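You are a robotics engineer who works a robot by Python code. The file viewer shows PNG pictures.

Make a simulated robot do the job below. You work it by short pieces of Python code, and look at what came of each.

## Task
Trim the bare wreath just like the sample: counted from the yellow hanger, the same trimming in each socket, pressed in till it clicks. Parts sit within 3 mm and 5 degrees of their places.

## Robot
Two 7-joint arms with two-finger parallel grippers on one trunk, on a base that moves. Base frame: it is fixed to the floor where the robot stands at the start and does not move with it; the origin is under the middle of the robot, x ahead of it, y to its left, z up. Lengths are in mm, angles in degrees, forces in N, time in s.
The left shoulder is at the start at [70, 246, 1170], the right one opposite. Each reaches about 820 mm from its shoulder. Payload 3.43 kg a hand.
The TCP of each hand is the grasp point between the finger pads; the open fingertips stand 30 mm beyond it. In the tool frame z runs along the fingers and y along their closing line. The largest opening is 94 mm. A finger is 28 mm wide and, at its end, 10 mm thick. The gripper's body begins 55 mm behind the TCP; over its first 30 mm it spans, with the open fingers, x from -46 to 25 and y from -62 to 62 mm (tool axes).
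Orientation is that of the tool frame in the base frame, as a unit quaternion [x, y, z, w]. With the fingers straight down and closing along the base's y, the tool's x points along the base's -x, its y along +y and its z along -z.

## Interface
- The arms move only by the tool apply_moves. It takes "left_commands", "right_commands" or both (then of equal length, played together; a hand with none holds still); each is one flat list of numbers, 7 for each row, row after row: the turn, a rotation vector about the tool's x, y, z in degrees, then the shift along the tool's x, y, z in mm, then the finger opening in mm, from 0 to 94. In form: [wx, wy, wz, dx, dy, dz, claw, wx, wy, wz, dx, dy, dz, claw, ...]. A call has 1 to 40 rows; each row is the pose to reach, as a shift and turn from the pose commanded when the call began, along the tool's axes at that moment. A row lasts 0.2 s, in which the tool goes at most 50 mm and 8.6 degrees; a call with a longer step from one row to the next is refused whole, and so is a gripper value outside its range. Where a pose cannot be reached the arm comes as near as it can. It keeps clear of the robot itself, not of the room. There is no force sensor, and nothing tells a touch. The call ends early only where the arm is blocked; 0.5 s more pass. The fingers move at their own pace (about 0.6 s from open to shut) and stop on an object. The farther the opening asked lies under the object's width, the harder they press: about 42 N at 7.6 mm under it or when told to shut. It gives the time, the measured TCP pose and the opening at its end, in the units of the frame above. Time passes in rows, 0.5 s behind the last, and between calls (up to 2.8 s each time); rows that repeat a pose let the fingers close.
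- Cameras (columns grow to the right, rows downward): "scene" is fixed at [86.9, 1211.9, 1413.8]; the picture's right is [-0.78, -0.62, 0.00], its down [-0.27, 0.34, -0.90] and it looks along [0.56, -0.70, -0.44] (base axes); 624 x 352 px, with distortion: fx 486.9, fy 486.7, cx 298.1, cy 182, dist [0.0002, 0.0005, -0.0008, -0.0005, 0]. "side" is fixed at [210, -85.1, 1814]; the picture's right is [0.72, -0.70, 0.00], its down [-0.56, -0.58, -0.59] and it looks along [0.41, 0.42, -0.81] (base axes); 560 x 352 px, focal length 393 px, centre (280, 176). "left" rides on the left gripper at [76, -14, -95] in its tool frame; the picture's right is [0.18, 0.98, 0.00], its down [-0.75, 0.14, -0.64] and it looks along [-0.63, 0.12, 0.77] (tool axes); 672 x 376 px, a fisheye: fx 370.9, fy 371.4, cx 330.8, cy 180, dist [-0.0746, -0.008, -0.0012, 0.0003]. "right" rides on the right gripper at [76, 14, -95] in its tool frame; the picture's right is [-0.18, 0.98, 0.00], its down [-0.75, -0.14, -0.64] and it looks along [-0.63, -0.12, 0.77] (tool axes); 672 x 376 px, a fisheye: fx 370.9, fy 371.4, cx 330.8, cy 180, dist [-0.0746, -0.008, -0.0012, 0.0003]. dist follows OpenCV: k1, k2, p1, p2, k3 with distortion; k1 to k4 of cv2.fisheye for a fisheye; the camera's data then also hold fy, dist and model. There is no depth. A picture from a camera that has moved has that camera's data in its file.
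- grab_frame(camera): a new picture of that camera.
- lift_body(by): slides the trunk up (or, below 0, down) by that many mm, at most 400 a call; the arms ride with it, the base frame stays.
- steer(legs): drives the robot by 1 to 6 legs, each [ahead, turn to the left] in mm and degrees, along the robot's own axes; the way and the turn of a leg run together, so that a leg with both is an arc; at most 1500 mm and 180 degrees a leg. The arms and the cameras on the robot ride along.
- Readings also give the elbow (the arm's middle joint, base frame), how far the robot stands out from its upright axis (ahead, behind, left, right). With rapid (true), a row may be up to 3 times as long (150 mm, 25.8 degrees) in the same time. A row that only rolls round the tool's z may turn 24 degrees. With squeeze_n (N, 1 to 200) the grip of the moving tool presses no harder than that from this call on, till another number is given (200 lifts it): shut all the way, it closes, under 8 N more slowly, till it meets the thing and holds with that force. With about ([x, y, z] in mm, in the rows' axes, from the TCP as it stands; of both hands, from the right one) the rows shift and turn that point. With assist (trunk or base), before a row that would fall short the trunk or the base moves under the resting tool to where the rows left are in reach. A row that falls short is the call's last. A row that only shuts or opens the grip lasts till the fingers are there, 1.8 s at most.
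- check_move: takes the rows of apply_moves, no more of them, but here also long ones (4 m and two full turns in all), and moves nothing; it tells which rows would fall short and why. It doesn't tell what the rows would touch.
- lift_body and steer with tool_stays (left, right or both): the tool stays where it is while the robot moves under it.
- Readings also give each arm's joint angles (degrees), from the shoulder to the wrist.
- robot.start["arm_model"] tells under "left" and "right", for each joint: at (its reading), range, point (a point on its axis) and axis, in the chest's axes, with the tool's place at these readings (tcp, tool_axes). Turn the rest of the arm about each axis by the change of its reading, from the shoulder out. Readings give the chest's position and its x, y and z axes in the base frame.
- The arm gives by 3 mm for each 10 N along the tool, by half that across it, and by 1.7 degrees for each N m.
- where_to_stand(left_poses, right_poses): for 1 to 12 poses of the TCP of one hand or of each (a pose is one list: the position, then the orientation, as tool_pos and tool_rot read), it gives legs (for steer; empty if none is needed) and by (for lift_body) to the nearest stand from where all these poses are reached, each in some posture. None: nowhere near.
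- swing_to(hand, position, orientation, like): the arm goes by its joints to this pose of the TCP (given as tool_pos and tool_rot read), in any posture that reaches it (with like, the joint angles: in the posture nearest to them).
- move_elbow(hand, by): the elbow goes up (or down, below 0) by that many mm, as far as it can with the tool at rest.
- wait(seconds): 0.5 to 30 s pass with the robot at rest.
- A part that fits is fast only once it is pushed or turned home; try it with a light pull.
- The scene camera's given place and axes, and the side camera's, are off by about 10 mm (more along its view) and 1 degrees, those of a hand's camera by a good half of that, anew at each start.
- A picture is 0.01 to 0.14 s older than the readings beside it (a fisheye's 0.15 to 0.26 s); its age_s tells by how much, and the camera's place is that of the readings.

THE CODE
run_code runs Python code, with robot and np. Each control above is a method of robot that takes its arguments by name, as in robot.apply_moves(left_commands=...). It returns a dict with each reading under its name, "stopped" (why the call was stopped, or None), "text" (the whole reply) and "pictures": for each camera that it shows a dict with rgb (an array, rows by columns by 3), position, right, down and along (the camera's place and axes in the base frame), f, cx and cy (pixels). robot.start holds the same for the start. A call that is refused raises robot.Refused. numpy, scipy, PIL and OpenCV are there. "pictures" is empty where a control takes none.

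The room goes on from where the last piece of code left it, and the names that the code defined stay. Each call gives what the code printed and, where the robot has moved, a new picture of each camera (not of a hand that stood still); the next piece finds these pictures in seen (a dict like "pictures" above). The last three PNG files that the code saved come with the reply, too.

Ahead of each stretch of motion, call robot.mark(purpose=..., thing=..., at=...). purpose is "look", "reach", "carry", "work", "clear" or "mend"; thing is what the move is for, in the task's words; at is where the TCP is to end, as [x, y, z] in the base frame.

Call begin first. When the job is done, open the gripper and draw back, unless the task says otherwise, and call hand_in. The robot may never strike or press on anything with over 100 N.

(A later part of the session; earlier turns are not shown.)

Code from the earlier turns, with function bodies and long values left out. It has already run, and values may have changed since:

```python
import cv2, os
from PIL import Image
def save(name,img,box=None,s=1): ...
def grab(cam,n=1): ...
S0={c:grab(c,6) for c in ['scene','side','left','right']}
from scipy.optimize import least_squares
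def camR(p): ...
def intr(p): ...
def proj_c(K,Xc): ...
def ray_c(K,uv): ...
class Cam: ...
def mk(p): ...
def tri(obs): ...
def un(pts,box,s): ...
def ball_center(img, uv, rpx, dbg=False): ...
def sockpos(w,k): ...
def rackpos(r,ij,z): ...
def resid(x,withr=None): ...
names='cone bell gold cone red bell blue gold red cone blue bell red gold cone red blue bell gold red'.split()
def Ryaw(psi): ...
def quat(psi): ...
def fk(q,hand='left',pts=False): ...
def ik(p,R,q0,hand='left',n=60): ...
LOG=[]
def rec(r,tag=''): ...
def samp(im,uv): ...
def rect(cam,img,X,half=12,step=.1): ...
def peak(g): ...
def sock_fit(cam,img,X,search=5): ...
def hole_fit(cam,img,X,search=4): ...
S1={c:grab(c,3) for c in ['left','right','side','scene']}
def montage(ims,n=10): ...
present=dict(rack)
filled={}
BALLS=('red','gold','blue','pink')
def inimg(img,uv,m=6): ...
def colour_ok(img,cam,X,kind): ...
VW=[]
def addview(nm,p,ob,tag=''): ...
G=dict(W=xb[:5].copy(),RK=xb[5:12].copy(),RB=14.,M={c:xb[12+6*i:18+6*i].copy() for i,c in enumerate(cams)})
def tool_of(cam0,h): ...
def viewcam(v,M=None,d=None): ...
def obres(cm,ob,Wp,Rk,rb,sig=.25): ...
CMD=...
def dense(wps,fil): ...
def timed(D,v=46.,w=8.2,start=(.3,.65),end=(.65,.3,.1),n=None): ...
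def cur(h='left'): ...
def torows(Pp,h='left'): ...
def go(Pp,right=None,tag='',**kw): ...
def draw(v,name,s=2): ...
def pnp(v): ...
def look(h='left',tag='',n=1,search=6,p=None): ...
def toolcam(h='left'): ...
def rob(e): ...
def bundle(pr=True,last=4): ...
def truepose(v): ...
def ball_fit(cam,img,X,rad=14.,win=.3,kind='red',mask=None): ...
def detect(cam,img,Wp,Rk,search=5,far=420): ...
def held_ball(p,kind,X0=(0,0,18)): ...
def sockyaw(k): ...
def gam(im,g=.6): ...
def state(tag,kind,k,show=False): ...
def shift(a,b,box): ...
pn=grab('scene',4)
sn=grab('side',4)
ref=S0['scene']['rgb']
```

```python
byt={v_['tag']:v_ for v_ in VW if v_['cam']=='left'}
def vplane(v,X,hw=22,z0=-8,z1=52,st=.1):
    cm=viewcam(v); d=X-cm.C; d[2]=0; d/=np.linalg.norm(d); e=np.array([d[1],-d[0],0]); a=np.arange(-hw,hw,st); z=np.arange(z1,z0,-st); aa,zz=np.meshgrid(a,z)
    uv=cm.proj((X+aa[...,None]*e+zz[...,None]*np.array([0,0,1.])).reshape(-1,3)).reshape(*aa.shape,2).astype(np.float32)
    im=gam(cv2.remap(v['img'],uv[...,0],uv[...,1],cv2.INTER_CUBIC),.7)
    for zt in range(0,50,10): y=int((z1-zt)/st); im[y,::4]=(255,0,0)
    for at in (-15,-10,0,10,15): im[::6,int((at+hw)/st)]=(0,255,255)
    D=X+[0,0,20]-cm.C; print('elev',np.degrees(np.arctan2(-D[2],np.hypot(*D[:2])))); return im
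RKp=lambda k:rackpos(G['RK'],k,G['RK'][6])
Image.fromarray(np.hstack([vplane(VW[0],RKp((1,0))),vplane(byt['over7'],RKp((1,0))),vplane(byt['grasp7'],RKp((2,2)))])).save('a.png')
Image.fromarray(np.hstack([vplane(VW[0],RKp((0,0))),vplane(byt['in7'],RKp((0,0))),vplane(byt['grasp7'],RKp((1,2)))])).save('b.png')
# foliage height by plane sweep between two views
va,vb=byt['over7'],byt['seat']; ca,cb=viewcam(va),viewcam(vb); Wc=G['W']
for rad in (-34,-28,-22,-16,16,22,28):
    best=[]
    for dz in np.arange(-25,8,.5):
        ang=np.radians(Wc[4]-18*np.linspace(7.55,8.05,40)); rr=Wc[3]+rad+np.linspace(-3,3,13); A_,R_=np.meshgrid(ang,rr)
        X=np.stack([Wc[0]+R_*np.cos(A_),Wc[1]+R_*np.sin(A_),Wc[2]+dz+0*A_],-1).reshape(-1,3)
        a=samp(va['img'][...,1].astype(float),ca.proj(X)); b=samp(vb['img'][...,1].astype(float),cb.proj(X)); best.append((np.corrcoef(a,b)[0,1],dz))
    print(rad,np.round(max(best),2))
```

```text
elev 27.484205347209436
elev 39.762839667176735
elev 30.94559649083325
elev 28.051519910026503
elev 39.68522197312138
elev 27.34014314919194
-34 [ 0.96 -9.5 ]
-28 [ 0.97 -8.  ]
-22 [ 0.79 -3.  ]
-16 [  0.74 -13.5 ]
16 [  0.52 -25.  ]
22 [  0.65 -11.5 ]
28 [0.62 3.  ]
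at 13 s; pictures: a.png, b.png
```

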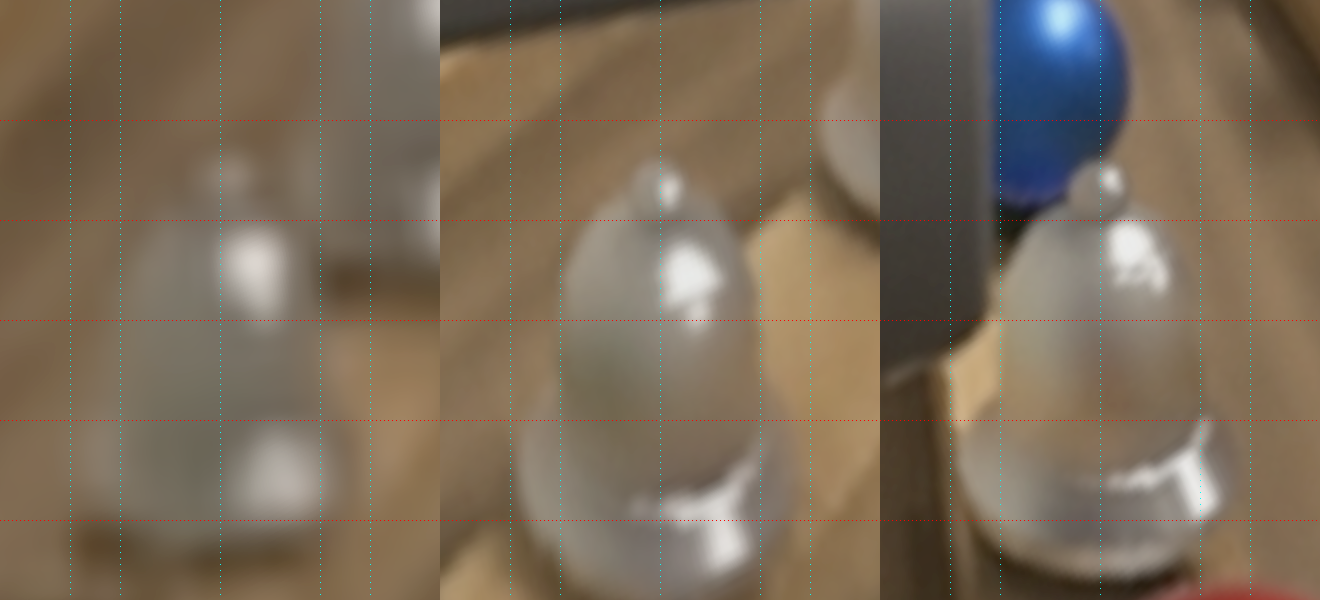

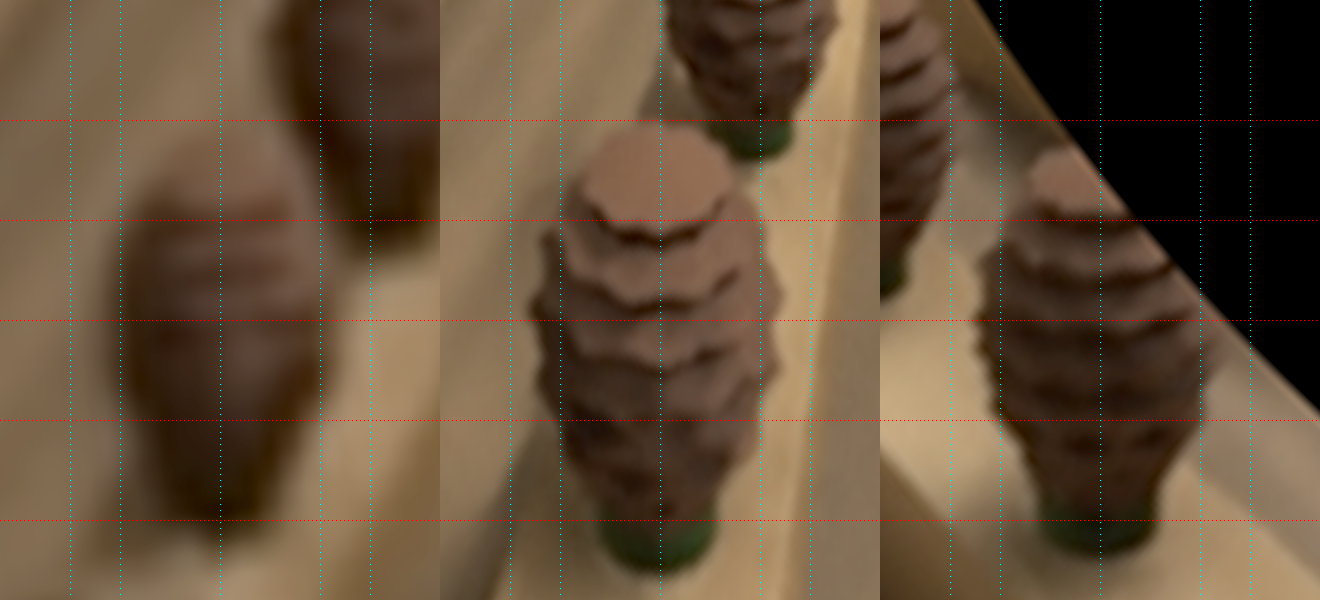

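```python
ZS=G['W'][2]; ZR=G['RK'][6]; HB=G['RK'][5]-G['RK'][6]; RB=G['RB']
WN=G['W'].copy(); WN[:2]+=[-1.7,-.8]; WN[4]-=.35
GRIP={'ball':36.,'cone':38.,'bell':42.}
def shape(kind): return 'ball' if kind in BALLS else kind
HELD=None
def det2(cm,img,Wp,search):
    ob=detect(cm,img,Wp,G['RK'],search)
    for k,kind in filled.items():
        if kind not in BALLS: continue
        X=sockpos(Wp,k)+[0,0,HB]; u0=cm.proj(X)[0]
        if not inimg(img,u0,4) or (X-cm.C)@cm.R[:,2]<10: continue
        uv,al,q=ball_fit(cm,img,X,RB,.4 if search>3 else .3,kind); D=np.linalg.norm(X-cm.C); Xn=cm.C+cm.ray(uv)[0]*D
        if q>.6 and abs(D*np.sin(al)/RB-1)<.1 and colour_ok(img,cm,Xn,kind)>.85 and inimg(img,uv,al*cm.K['f']*.6): ob.append(('p',k,uv,al))
    if HELD: ob=[o for o in ob if o[0]=='s' or np.hypot(*(o[2]-[357,146]))>50]
    return ob
def obX(o,Wp): return sockpos(Wp,o[1])+[0,0,HB*(o[0]=='p')] if o[0] in 'sp' else rackpos(G['RK'],o[1],G['RK'][5 if o[0]=='b' else 6])
def wmod(w): return WN+np.array([w[0],w[1],0,0,w[2]])
def pnp2(v,target=None):
    ob=v['ob']; uv=np.array([o[2] for o in ob]).reshape(-1,2); sm=np.array([{'s':.1,'h':.15,'b':.3,'p':.4}[o[0]] for o in ob])
    def res(x):
        cm=viewcam(v,None,x[:6]); out=[x[:3]/1.3,x[3:6]/.15,x[6:]/[2,2,1]]
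        if ob:
            X=np.array([obX(o,wmod(x[6:])) for o in ob]); D=np.linalg.norm(X-cm.C,axis=1); s=np.hypot(.25,sm*371/D)
            out.append(rob(((cm.proj(X)-uv)/s[:,None]).ravel()))
        return np.concatenate(out)
    f=least_squares(res,np.r_[v['d'],v['w']]); v['d'],v['w']=f.x[:6],f.x[6:]; v['rms']=np.sqrt(np.mean(f.fun[9:]**2)) if ob else 0
V2=[]
def look2(tag,n=1,upd=True):
    global WN
    p=grab('left',n); v=dict(cam='left',c0=mk(p),img=p['rgb'],ob=[],tag=tag,d=np.array([-1.,0,0,0,0,0]),w=np.zeros(3)); V2.append(v)
    for s in (5,2): v['ob']=det2(viewcam(v),v['img'],wmod(v['w']),s); pnp2(v)
    v['W']=wmod(v['w']); v['T'],v['Rt']=truepose(v); v['cmd']=cur()
    if upd and sum(o[0] in 'sp' for o in v['ob'])>=2: WN=v['W'].copy()
    print(' ',tag,''.join(o[0] for o in v['ob']),'rms %.2f'%v['rms'],'T-cmd',v['T']-CMD['left']['p'],'W',v['W'][[0,1,4]])
    return v
def draw2(v,name,extra=[],s=2):
    cm=viewcam(v); im=cv2.resize(gam(v['img'],.8),None,fx=s,fy=s,interpolation=cv2.INTER_CUBIC)
    P_=lambda uv:tuple(np.round(((np.array(uv)+.5)*s-.5)*16).astype(int))
    for o in v['ob']: cv2.circle(im,P_(o[2]),5*16,(0,255,255),1,cv2.LINE_AA,4); cv2.circle(im,P_(cm.proj(obX(o,v['W']))[0]),16,(255,0,255),-1,cv2.LINE_AA,4)
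    Image.fromarray(im).save(name)
PROF={'ball':[(18.4,0.),(0,5.5)],'cone':[(34,7.5),(20,12.),(0,5.5)],'bell':[(33.5,2.6),(22,10.),(5.5,14.)]}
def overlay(v,base,kind,box=(290,70,420,220),s=6,pin=False):
    # base: collar's foot in the tool frame
    tc=toolcam(); im=cv2.resize(gam(v['img'],.65)[box[1]:box[3],box[0]:box[2]],None,fx=s,fy=s,interpolation=cv2.INTER_CUBIC); A=np.linspace(0,2*np.pi,36,endpoint=False)
    for h,rr in PROF[shape(kind)]+([(-13.3,2.75)] if pin else []):
        for u in tc.proj(base+np.stack([rr*np.cos(A),rr*np.sin(A),-h+0*A],1)): cv2.circle(im,tuple(np.round(((u-box[:2]+.5)*s-.5)*16).astype(int)),14,(0,255,255),-1,cv2.LINE_AA,4)
    return im
OFFR=np.array([1.7,.1,-1.5]); OFFW=np.array([.3,.4,-1.2]); ZT=960.; OPEN=44.
def j7lim(X):
    q,e=ik(np.array([X[0],X[1],880])-[176,0,1171],Ryaw(-100),[110,50,55,85,80,85,100]); return -100+(152-q[6])
def release(kind):
    global HELD
    c=cur(); c[4]=OPEN; robot.mark(purpose='clear',thing=NAME[kind],at=c[:3].tolist()); go([c],tag='open'); HELD=None
NAME={'red':'red ball','gold':'gold ball','blue':'blue ball','cone':'pine cone','bell':'silver bell'}
def reach(slot,k):
    kind=present[slot]; assert kind==names[k]; X=rackpos(G['RK'],slot,ZR); c=cur()
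    ps=float(np.clip((c[3]+sockyaw(k))/2,-135,min(-35,j7lim(X)))); tgt=X+[0,0,GRIP[shape(kind)]]-OFFR
    PL=timed(dense([c,[c[0],c[1],ZT,c[3],OPEN],[tgt[0],tgt[1],ZT,ps,OPEN],[*tgt,ps,OPEN]],[(32,40),(40,32)]),start=(.3,.7),end=(.7,.45,.25,.1))
    t=robot.check_move(left_commands=torows(PL))['text']
    if not t.startswith('every row'): print(PL); raise RuntimeError(t)
    robot.mark(purpose='reach',thing=NAME[kind],at=tgt.tolist()); go(PL,tag='reach')
    return at_pick(slot)
def at_pick(slot):
    kind=present[slot]; X=rackpos(G['RK'],slot,ZR); v=look2('pick',2); base=v['Rt'].T@(X-v['T']); print('  hole in tool',base)
    if kind in BALLS:
        uv,al,q,Bs=held_ball(dict(rgb=v['img']),kind); b2=toolcam().onz(uv,base[2]-HB)[0]+[0,0,HB]; print('  by ball',b2,'size',Bs+[0,0,HB],round(q,2)); base=b2
    v['base']=base; return v
filled[7]='gold'
release('gold'); v=reach((2,0),8); draw2(v,'a.png')
```

```text
open t 14.0 cmd [555.48 390.53 890.89 -27.63  44.  ] err [2.12 0.17 0.01] [ 0.08 -0.14 -0.27] gap 44.5 j7 155.7 
reach t 16.5 cmd [684.33 290.48 881.37 -46.64  44.  ] err [ 3.37  0.32 -0.87] [-0.01  0.26  0.12] gap 44.5 j7 151.5 
  pick ssb rms 0.19 T-cmd [ 1.53  0.41 -2.16] W [611.04 498.24   7.91]
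  hole in tool [-0.41  0.01 35.34]
  by ball [-0.48  0.   35.34] size [ 0.2  -0.22 34.34] 0.99
at 17 s; pictures: scene, left, side, a.png
```

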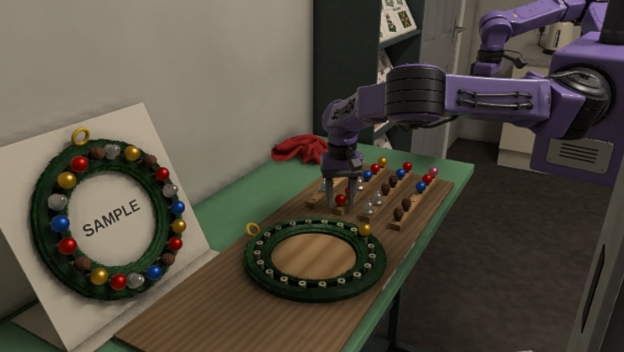

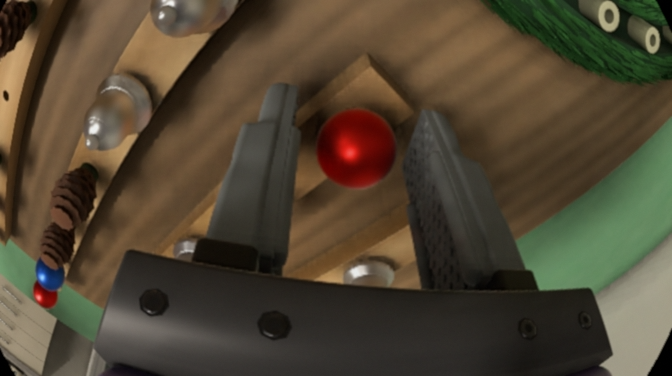

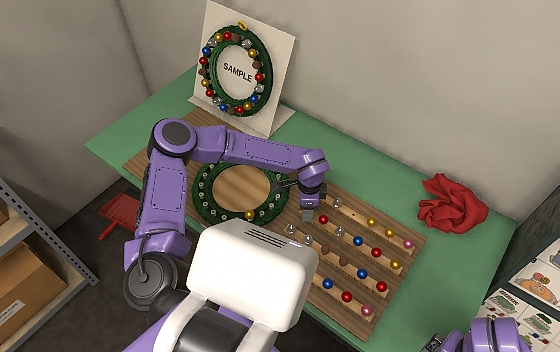

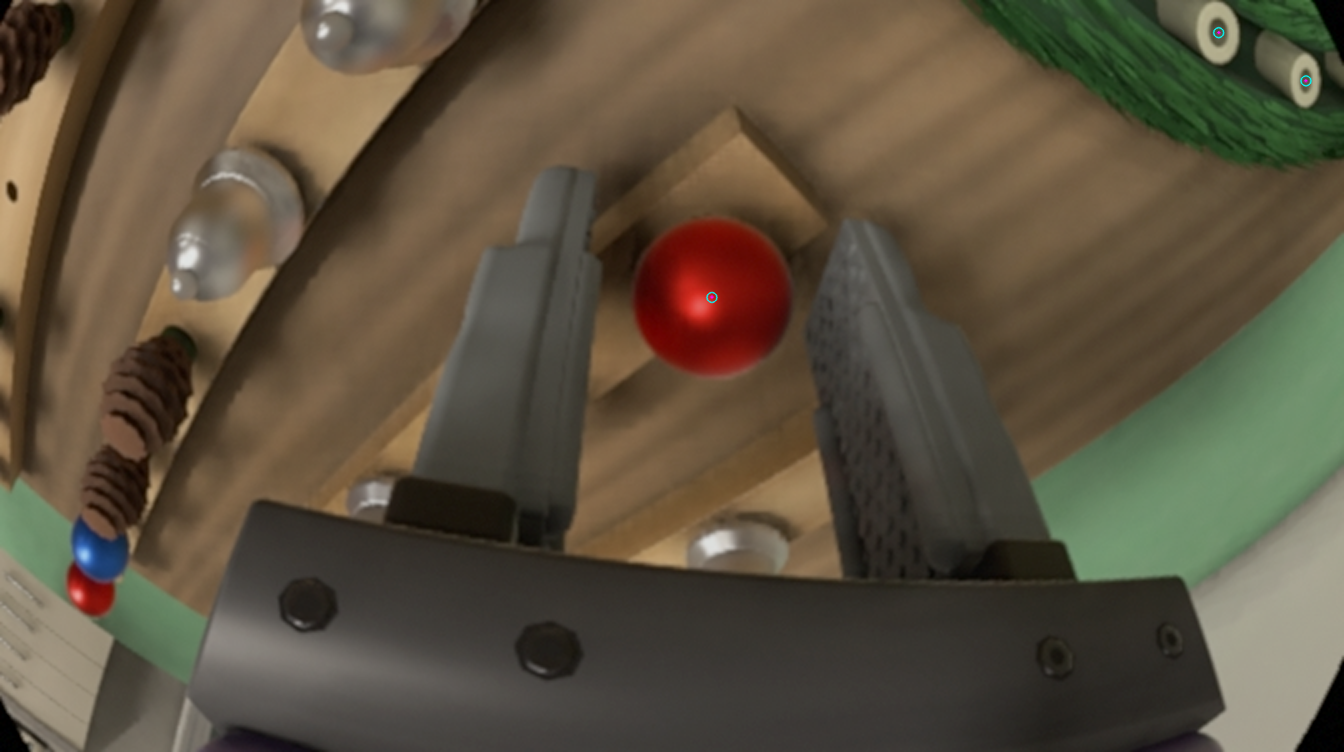

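```python
YC=.45; PIN=16.
def grip(slot,v,base=None):
    global HELD,OFFR
    kind=present[slot]; base=np.array(v['base'] if base is None else base,float); c=cur(); e=np.array([base[0],base[1]-YC,0])
    robot.mark(purpose='reach',thing=NAME[kind],at=c[:3].tolist())
    rows=[]
    if abs(e[1])>.7 or abs(e[0])>2.5:
        e[0]*=abs(e[0])>1; c[:3]+=Ryaw(c[3])@e; base=base-e; c[4]=36 if kind!='bell' else 34; rows.append(c.copy())
    c[4]=0; rows.append(c.copy()); r=go(rows,tag='close',squeeze_n=25)
    lo,hi={'ball':(24.5,28),'cone':(19,26),'bell':(17,29)}[shape(kind)]
    if not lo<r['left_finger_gap']<hi: raise RuntimeError('odd gap')
    base[1]=YC; HELD=dict(kind=kind,base=base,slot=slot,gap=r['left_finger_gap']); present.pop(slot); return r
def carry(k):
    kind=HELD['kind']; c=cur(); ps=sockyaw(k); b=HELD['base']; tgt=sockpos(WN,k)-Ryaw(ps)@(b+[0,0,PIN+10])-OFFW
    zt=ZT+b[2]-36
    PL=timed(dense([c,[c[0],c[1],zt,c[3],0],[tgt[0],tgt[1],zt,ps,0],[*tgt,ps,0]],[(40,40),(40,24)]),start=(.2,.5,.8),end=(.7,.45,.25,.1))
    t=robot.check_move(left_commands=torows(PL))['text']
    if not t.startswith('every row'): print(PL); raise RuntimeError(t)
    robot.mark(purpose='carry',thing=NAME[kind],at=tgt.tolist()); r=go(PL,tag='carry')
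    if abs(r['left_finger_gap']-HELD['gap'])>1.5: raise RuntimeError('gap changed')
    return at_hover(k)
def at_hover(k):
    v=look2('hover',2); kind=HELD['kind']
    if kind in BALLS:
        uv,al,q,Bs=held_ball(dict(rgb=v['img']),kind); b2=toolcam().onz(uv,HELD['base'][2]-HB)[0]+[0,0,HB]; print('  held',HELD['base'],'by ball',b2,'size',Bs+[0,0,HB],round(q,2))
        if q>.5: HELD['base']=b2
    st=v['Rt'].T@(sockpos(v['W'],k)-v['T']); print('  socket in tool',st,'seen' if any(o[0]=='s' and o[1]==k for o in v['ob']) else 'NOT SEEN','base',HELD['base']); v['st']=st
    return v
grip((2,0),v); v=carry(8); draw2(v,'a.png'); Image.fromarray(overlay(v,HELD['base'],'red',pin=True)).save('b.png')
```

```text
close t 17.7 cmd [684.33 290.48 881.37 -46.64   0.  ] err [ 3.37  0.62 -0.47] [ 0.05  0.11 -0.13] gap 26.1 j7 151.2 
carry t 20.4 cmd [522.81 413.83 914.36 -45.67   0.  ] err [2.39 1.07 0.84] [ 0.    0.   -0.23] gap 26.1 j7 124.6 
  hover ssssssss rms 0.32 T-cmd [ 1.22  0.58 -0.85] W [612.51 496.98   7.96]
  held [-0.48  0.45 35.34] by ball [-1.36  0.65 35.34] size [ 0.33  0.1  32.86] 0.71
  socket in tool [-2.01  0.04 61.69] seen base [-1.36  0.65 35.34]
at 20 s; pictures: scene, left, side, a.png, b.png
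```

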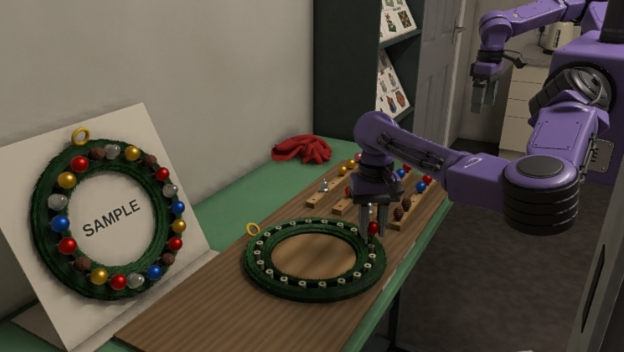

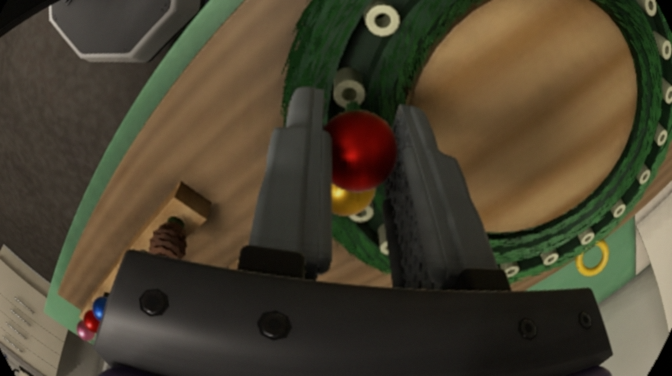

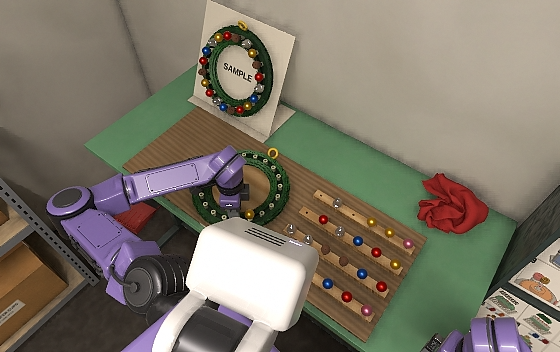

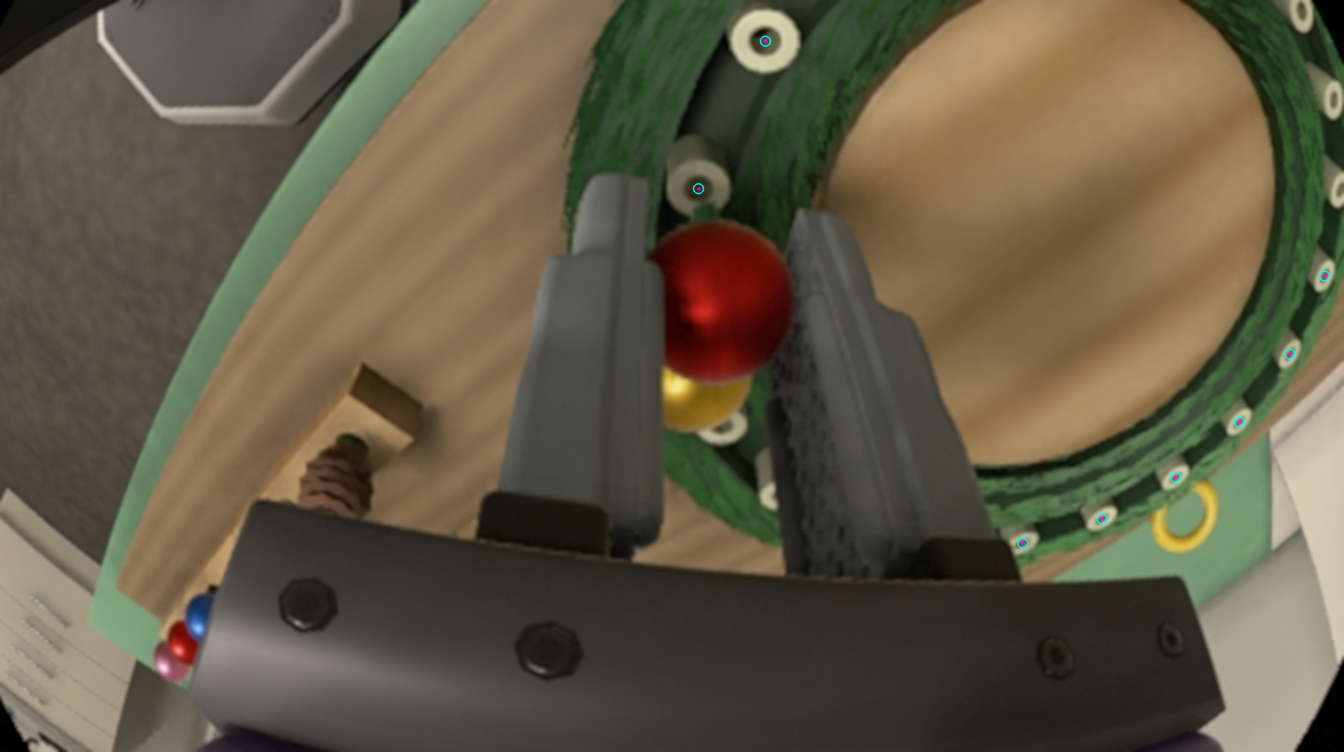

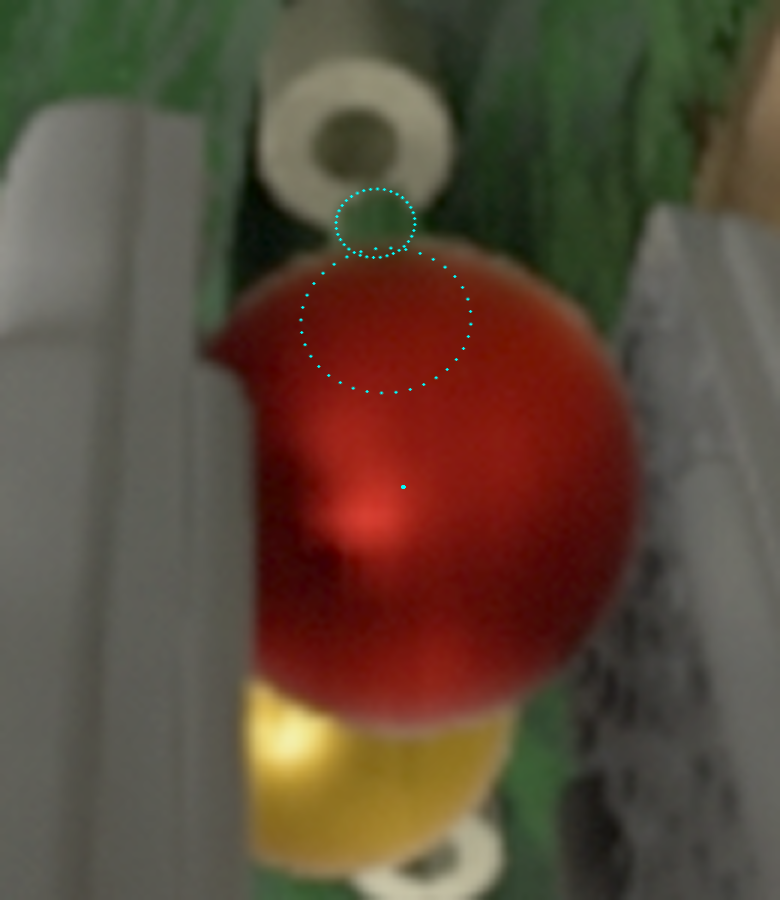

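```python
def press(k,v,over=6.,base=None):
    kind=HELD['kind']; b=HELD['base'] if base is None else np.array(base); dv=v['Rt']@(v['st']-b); c=cur(); seat=c[2]+dv[2]; gap=-dv[2]-PIN
    assert np.hypot(*dv[:2])<5 and 4<gap<16,(dv,gap)
    zs=[c[2]-gap*.4,c[2]-gap*.8,seat+PIN-2,seat+PIN-7,seat+3,seat-2.5,seat-over]
    PL=np.array([[*(c[:2]+dv[:2]*(.85 if i==0 else 1)),z,c[3],0] for i,z in enumerate(zs)])
    robot.mark(purpose='work',thing=NAME[kind],at=[*PL[-1,:2].tolist(),float(seat)]); print('  dv',dv)
    go(PL,tag='press'); HELD['seat']=seat; HELD['offz']=v['T'][2]-c[2]; filled[k]='?'
    vp=look2('press',2); st=vp['Rt'].T@(sockpos(vp['W'],k)-vp['T']); print('  socket-base in tool',st-b); HELD['vp']=vp; HELD['res']=st-b
    if kind in BALLS: print('  ball',held_ball(dict(rgb=vp['img']),kind))
    return vp
def pull(k,up=2.8):
    vp=HELD['vp']; c=cur(); neutral=.5*(HELD['seat']+vp['T'][2]-HELD['offz'])
    a=c.copy(); a[2]=neutral; b=c.copy(); b[2]=neutral+up; go([a,b],tag='pull'); v=look2('pull',2)
    o0={o[:2]:o[2] for o in vp['ob']}; sh=[(o[0],o[1],np.round(o[2]-o0[o[:2]],1).tolist()) for o in v['ob'] if o[:2] in o0]
    cm=viewcam(vp); cu=Cam(cm.K,cm.C+[0,0,up],cm.R); S=sockpos(vp['W'],k); ex=cu.proj(S-[0,0,8])[0]-cm.proj(S-[0,0,8])[0]
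    s_=shift(vp['img'],v['img'],(328,45,392,100)); print('  wreath shift by the socket',s_,'if loose',ex,'others',sh[:6])
    v['held']=s_ is not None and abs(s_[1])<.4*abs(ex[1]); filled[k]=HELD['kind']; print('  HOLDS' if v['held'] else '  DOUBT'); return v
def pair(vp,v,name='b.png'):
    Image.fromarray(np.hstack([cv2.resize(gam(x['img'],.65)[40:220,290:420],None,fx=5,fy=5,interpolation=cv2.INTER_CUBIC) for x in (vp,v)])).save(name)
HELD['base']=np.array([-.9,.5,34.7])
vp=press(8,v)
if abs(HELD['res'][2])<2: vq=pull(8); pair(vp,vq)
else: pair(v,vp)
```

```text
dv [  0.37  -1.17 -26.99]
press t 22.1 cmd [523.18 412.66 881.37 -45.67   0.  ] err [ 2.52 -0.16  6.13] [ 0.15  0.06 -0.34] gap 26.1 j7 127.9 
  press sssss rms 0.14 T-cmd [1.62 0.   4.61] W [612.8  496.44   7.77]
  socket-base in tool [ 0.54 -0.16 -0.54]
  ball (array([356.48, 150.7 ]), np.float64(0.10718698639643721), np.float64(0.7638888888888888), array([ 0.14,  0.07, 14.7 ]))
pull t 22.8 cmd [523.18 412.66 889.9  -45.67   0.  ] err [ 2.72 -0.16 -2.4 ] [ 0.15  0.06 -0.34] gap 26.1 j7 127.7 
  pull sssss rms 0.37 T-cmd [ 1.44 -0.87 -3.68] W [612.47 495.61   7.85]
  wreath shift by the socket [-0.08 -0.02] if loose [-0.37 -3.36] others [('s', 0, [0.1, 0.5]), ('s', 1, [0.2, 0.4]), ('s', 9, [-0.1, -0.0]), ('s', 18, [0.4, 0.2]), ('s', 19, [0.4, 0.3])]
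  HOLDS
at 23 s; pictures: scene, left, side, b.png
```

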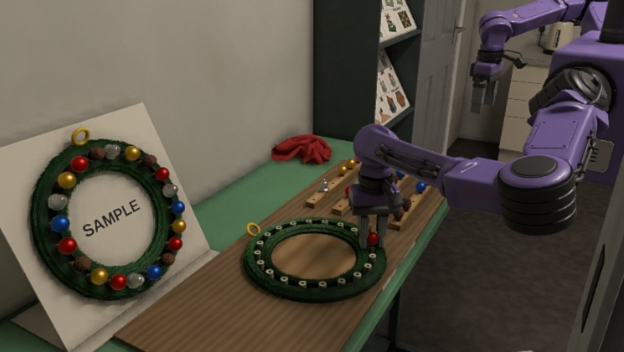

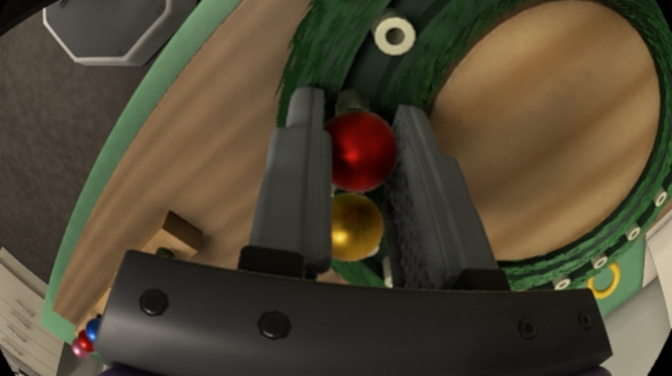

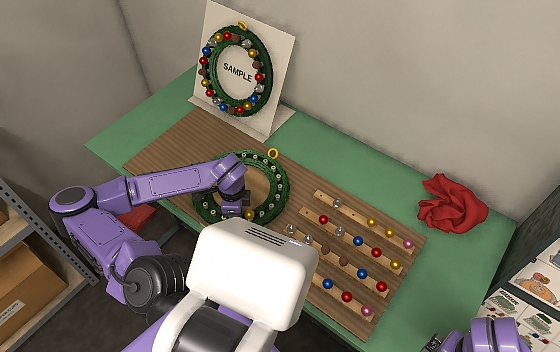

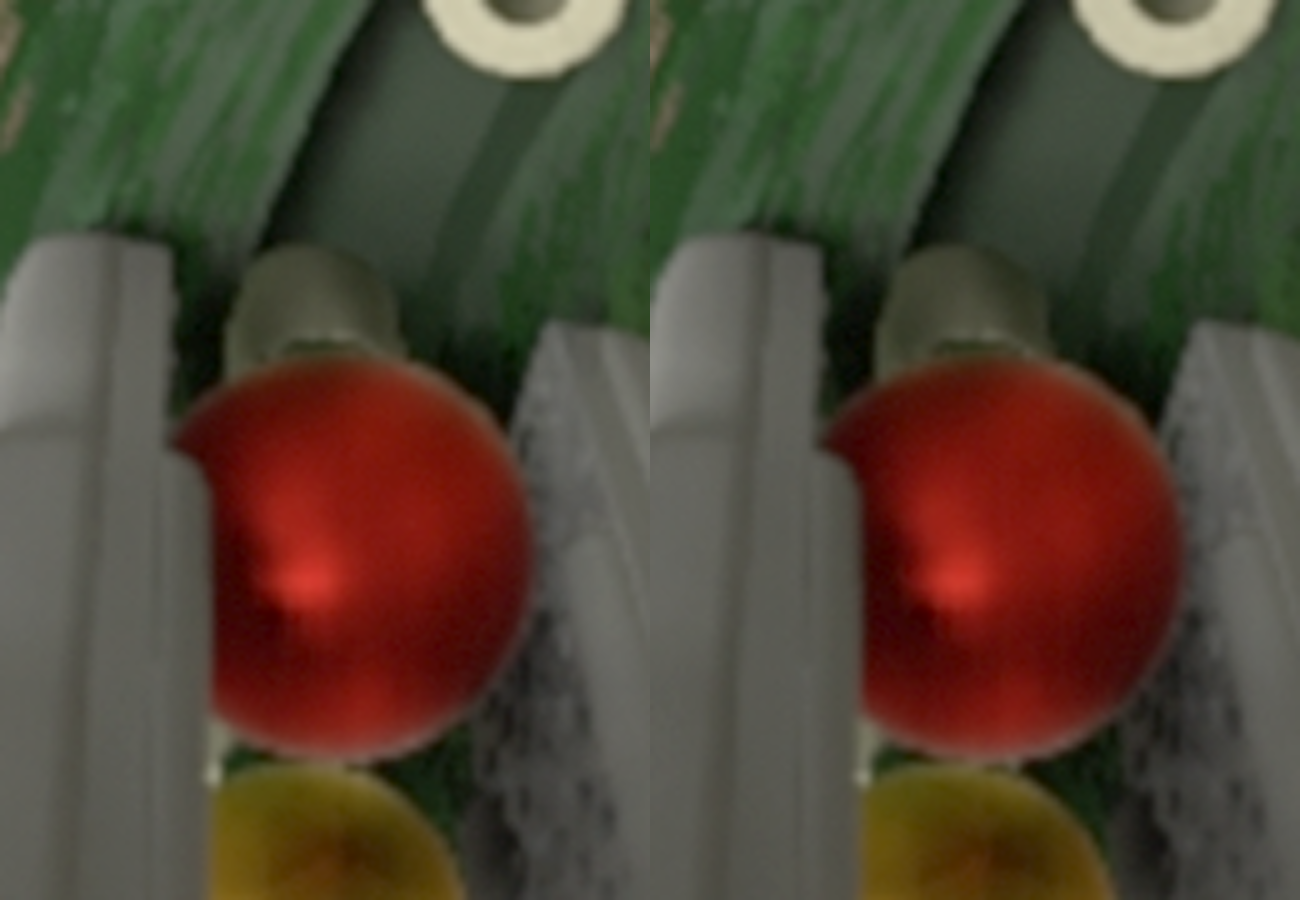

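```python
release('red'); v=reach((0,0),9); draw2(v,'a.png'); Image.fromarray(overlay(v,v['base'],'cone')).save('b.png')
```

```text
open t 23.4 cmd [523.18 412.66 889.9  -45.67  44.  ] err [2.72 0.04 0.1 ] [-0.06  0.15 -0.23] gap 44.6 j7 127.9 
reach t 25.9 cmd [534.7  268.77 883.37 -63.13  44.  ] err [4.2  1.13 0.13] [-0.04  0.16 -0.06] gap 44.6 j7 151.1 
  pick ssshh rms 0.24 T-cmd [ 1.89  0.83 -1.82] W [610.61 497.62   7.89]
  hole in tool [-0.5  -0.25 37.68]
at 26 s; pictures: scene, left, side, a.png, b.png
```

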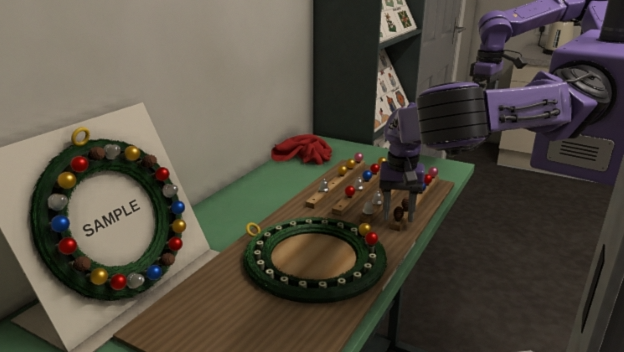

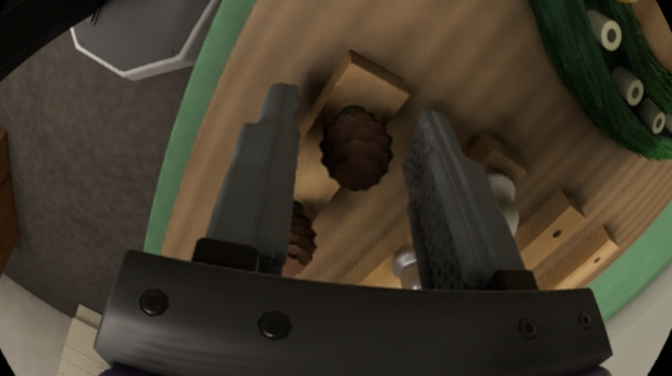

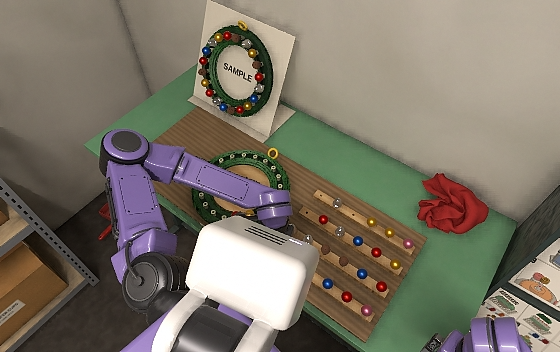

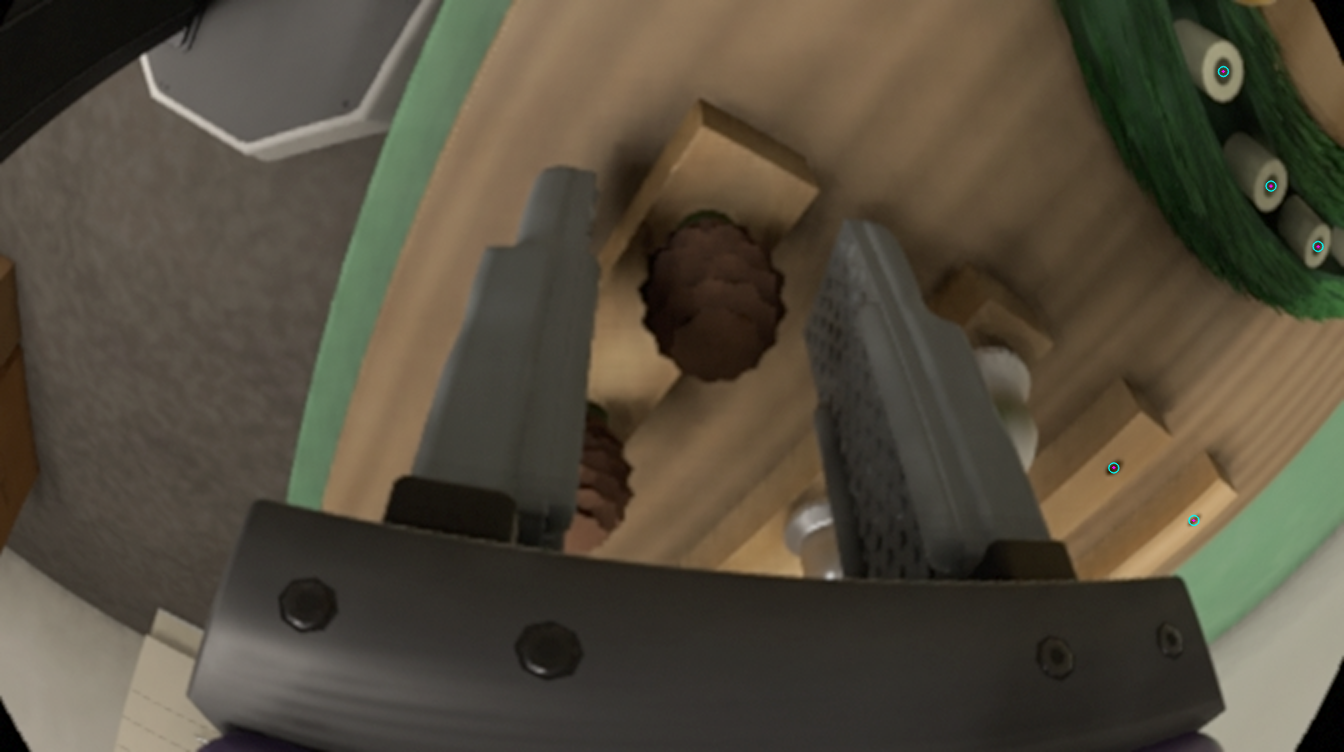

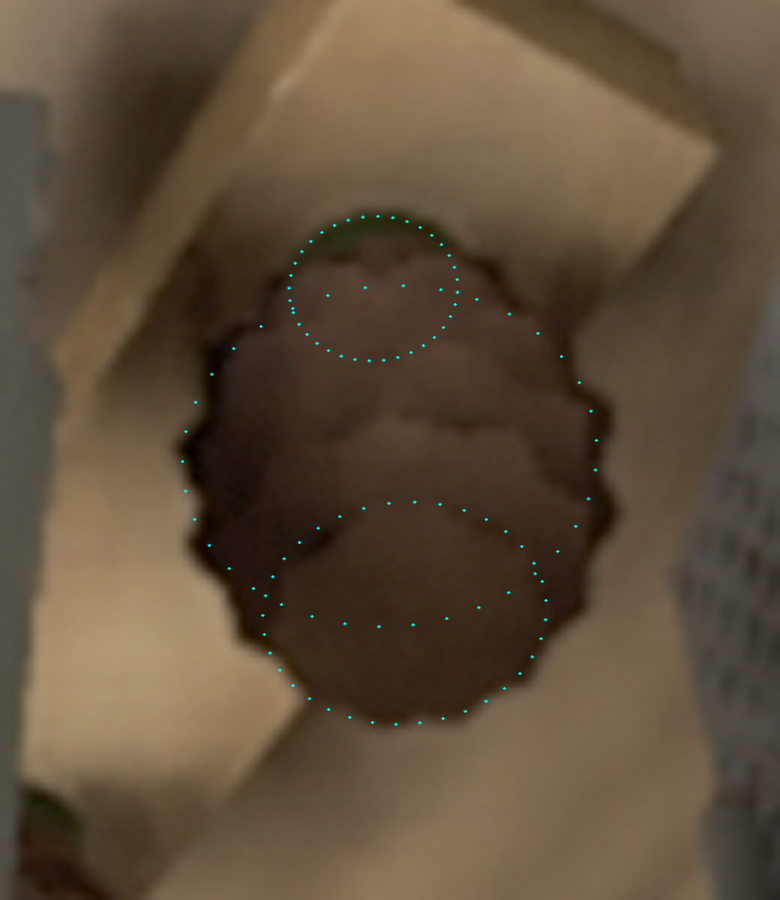

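```python
grip((0,0),v,[-.35,.2,37.7]); v=carry(9); draw2(v,'a.png'); Image.fromarray(overlay(v,HELD['base'],'cone',pin=True)).save('b.png')
```

```text
close t 27.3 cmd [534.7  268.77 883.37 -63.13   0.  ] err [ 3.9   0.63 -0.27] [-0.04  0.16 -0.06] gap 23.5 j7 151.3 
carry t 29.9 cmd [500.75 444.43 916.72 -63.67   0.  ] err [ 3.25 -2.43  0.48] [-0.04  0.16 -0.09] gap 23.5 j7 96.9 
  hover ssssssss rms 0.27 T-cmd [ 2.61 -0.75 -1.53] W [612.26 495.87   7.84]
  socket in tool [-0.6  -0.17 63.37] seen base [-0.35  0.45 37.7 ]
at 30 s; pictures: scene, left, side, a.png, b.png
```

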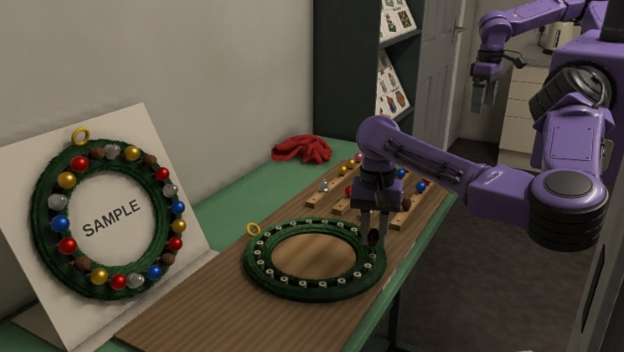

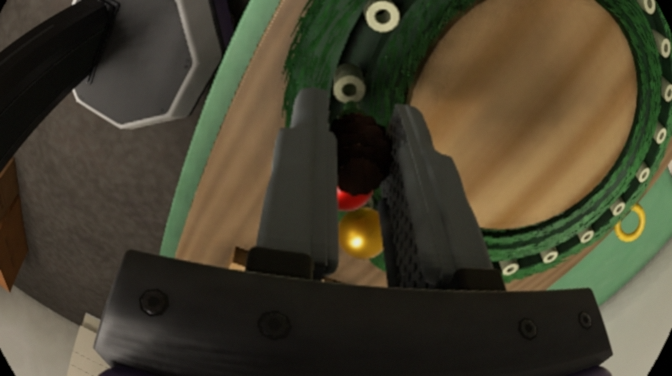

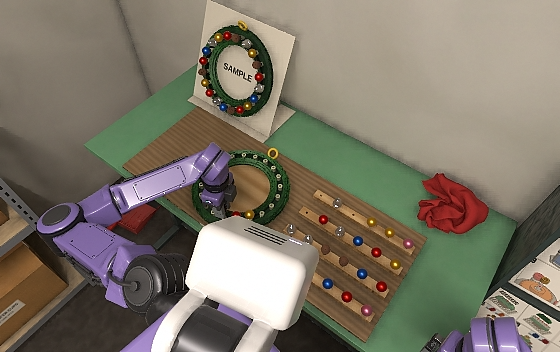

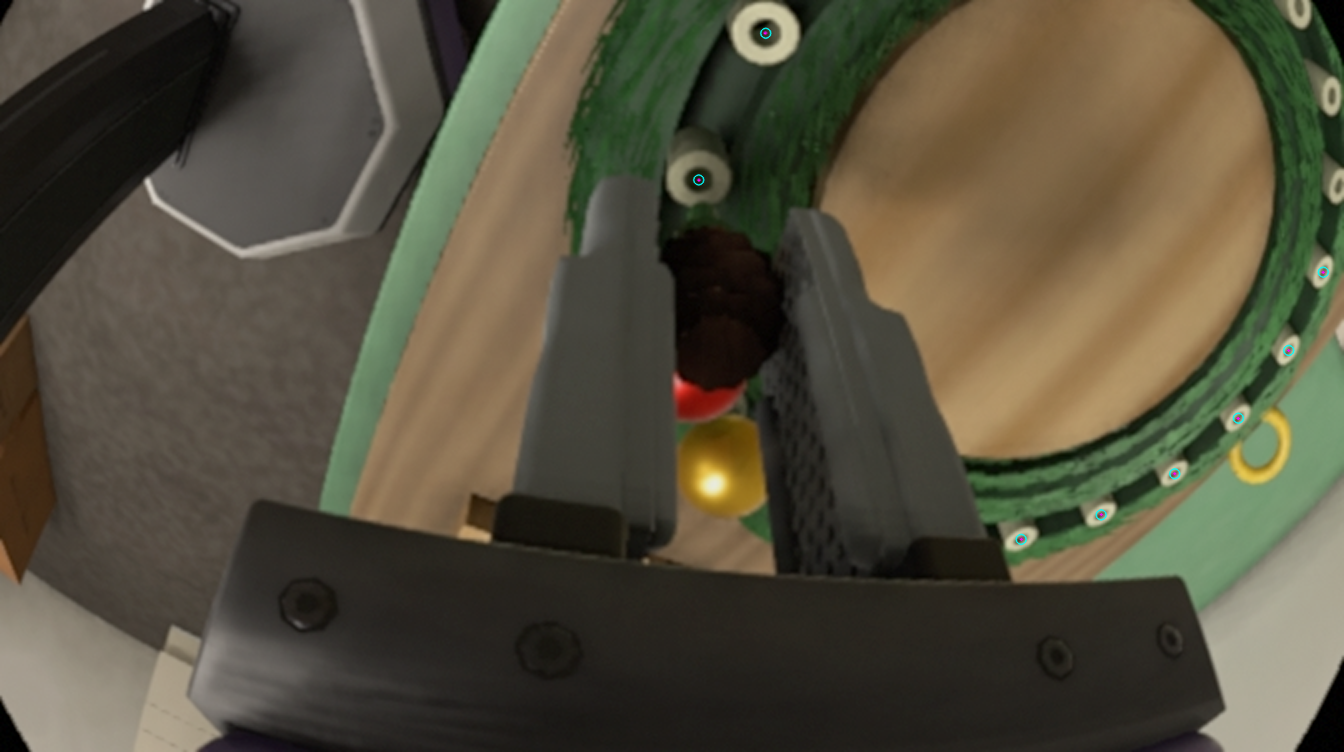

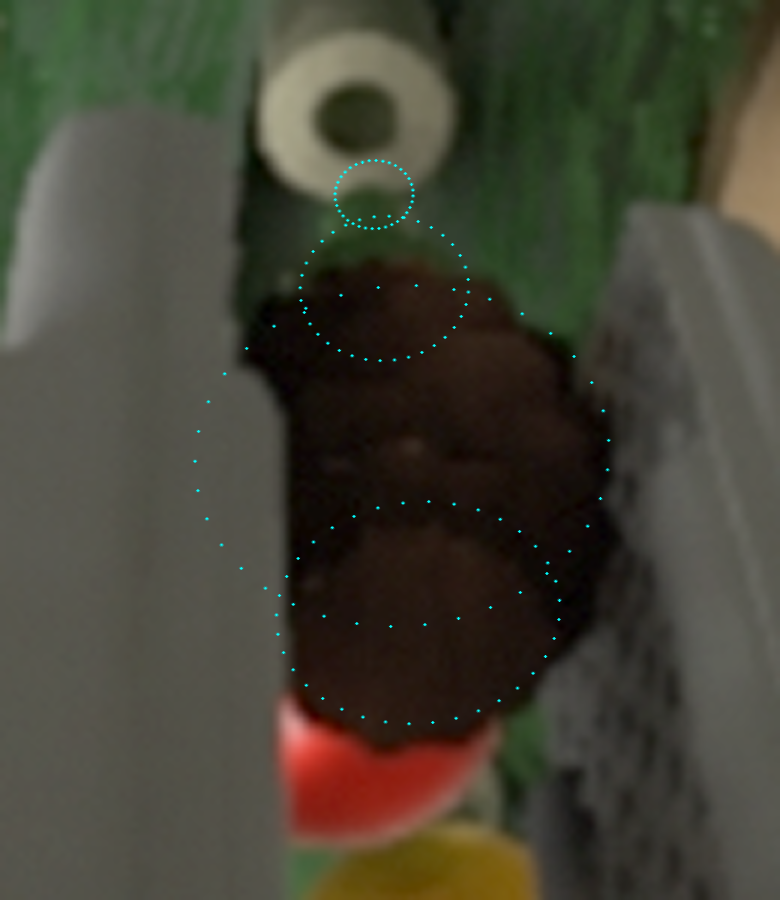

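```python
HELD['base']=np.array([-2.1,.45,37.2])
vp=press(9,v)
if abs(HELD['res'][2])<2: vq=pull(9); pair(vp,vq)
else: pair(v,vp)
```

```text
dv [ -1.32   1.08 -26.16]
press t 31.6 cmd [499.43 445.5  884.56 -63.67   0.  ] err [4.57 0.9  7.24] [ 0.39 -0.24 -0.09] gap 23.5 j7 98.6 
  press sssss rms 0.23 T-cmd [2.48 0.   3.61] W [611.99 496.39   7.43]
  socket-base in tool [ 0.74 -0.37 -0.85]
pull t 32.5 cmd [499.43 445.5  892.93 -63.67   0.  ] err [ 3.57  0.2  -0.33] [ 0.22  0.13 -0.09] gap 23.5 j7 98.4 
  pull sssss rms 0.33 T-cmd [ 2.83  0.64 -2.96] W [612.85 496.71   7.41]
  wreath shift by the socket [0.08 0.01] if loose [-0.34 -3.29] others [('s', 0, [-0.8, -0.3]), ('s', 1, [-0.5, -0.5]), ('s', 2, [-0.4, -0.5]), ('s', 10, [0.2, 0.0]), ('s', 19, [-0.6, -0.4])]
  HOLDS
at 32 s; pictures: scene, left, side, b.png
```

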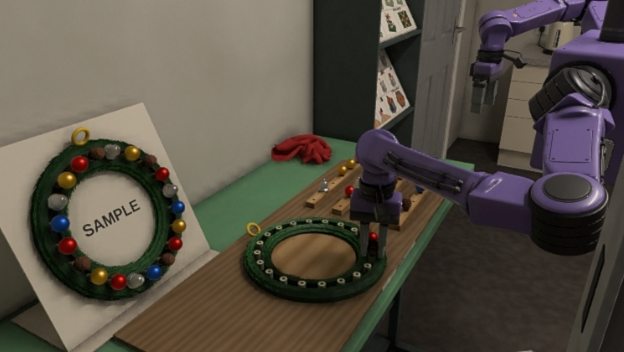

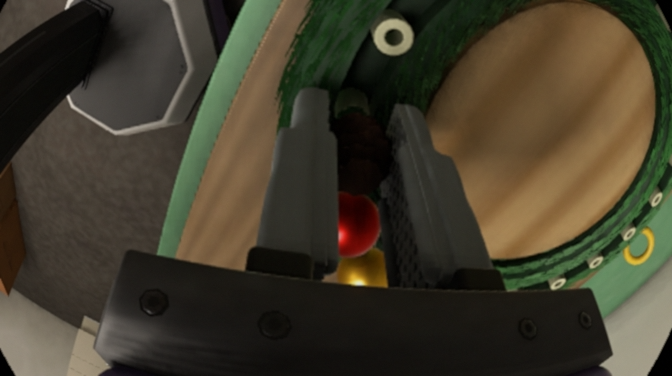

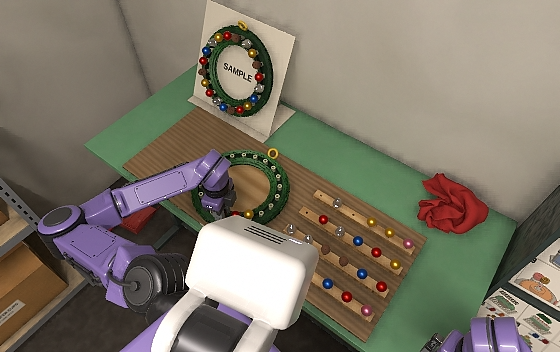

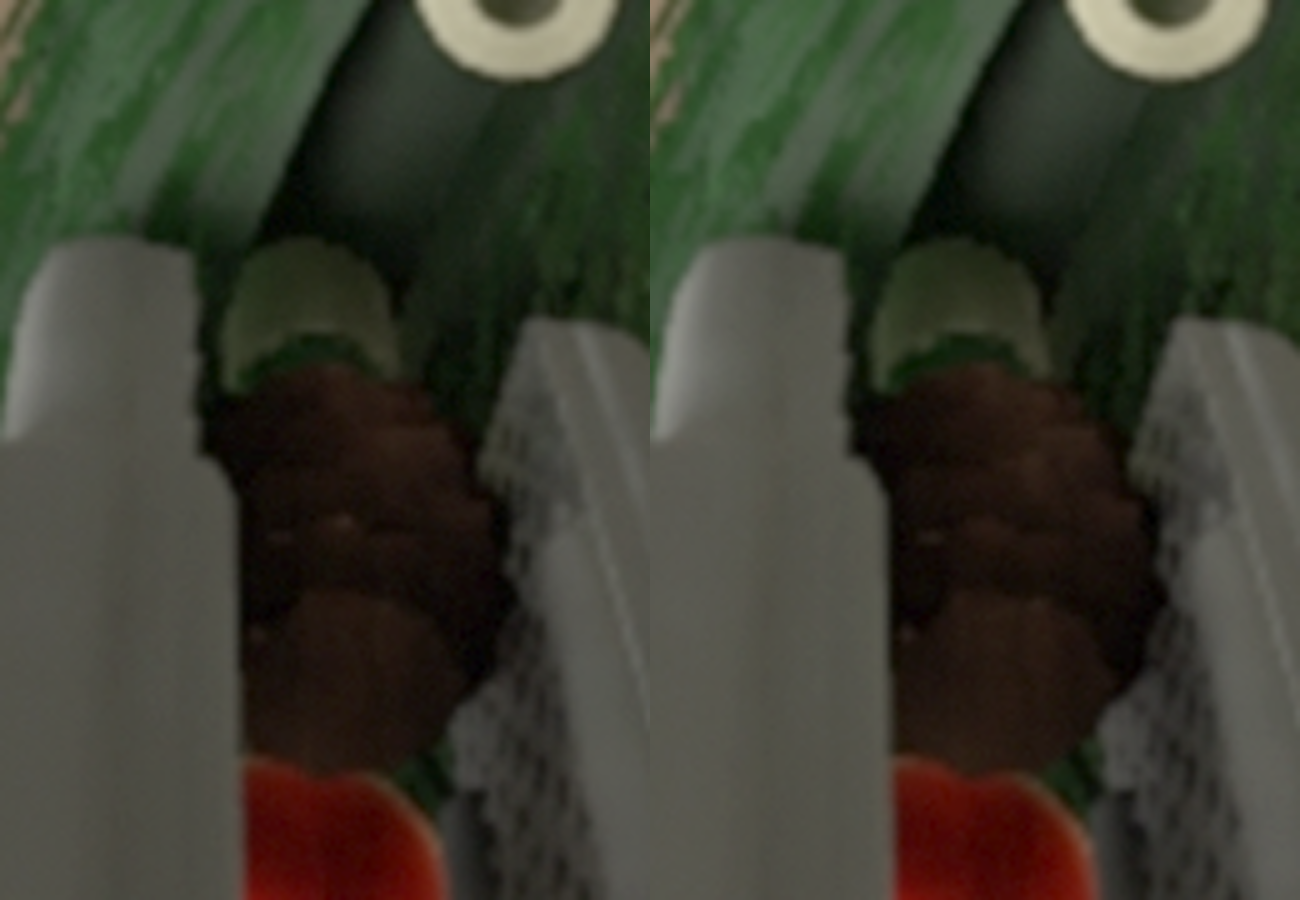

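```python
OFFR=np.array([1.8,.45,-1.8]); OFFW=np.array([1.8,-.2,-1.2]); YC=.35
release('cone'); v=reach((0,3),10); draw2(v,'a.png')
```

```text
open t 33.0 cmd [499.43 445.5  892.93 -63.67  44.  ] err [3.17 0.2  0.27] [ 0.12  0.19 -0.09] gap 44.5 j7 98.3 
reach t 36.2 cmd [558.91 100.78 881.67 -89.13  44.  ] err [-0.91 -1.78  0.63] [ 0.24  0.24 -0.06] gap 44.5 j7 152.3 
  pick bbbbb rms 0.56 T-cmd [-1.16 -2.67  1.01] W [612.85 496.71   7.41]
  hole in tool [ 3.12  3.18 38.79]
  by ball [ 3.22  3.15 38.79] size [ 4.43  2.68 36.83] 0.79
at 36 s; pictures: scene, left, side, a.png
```

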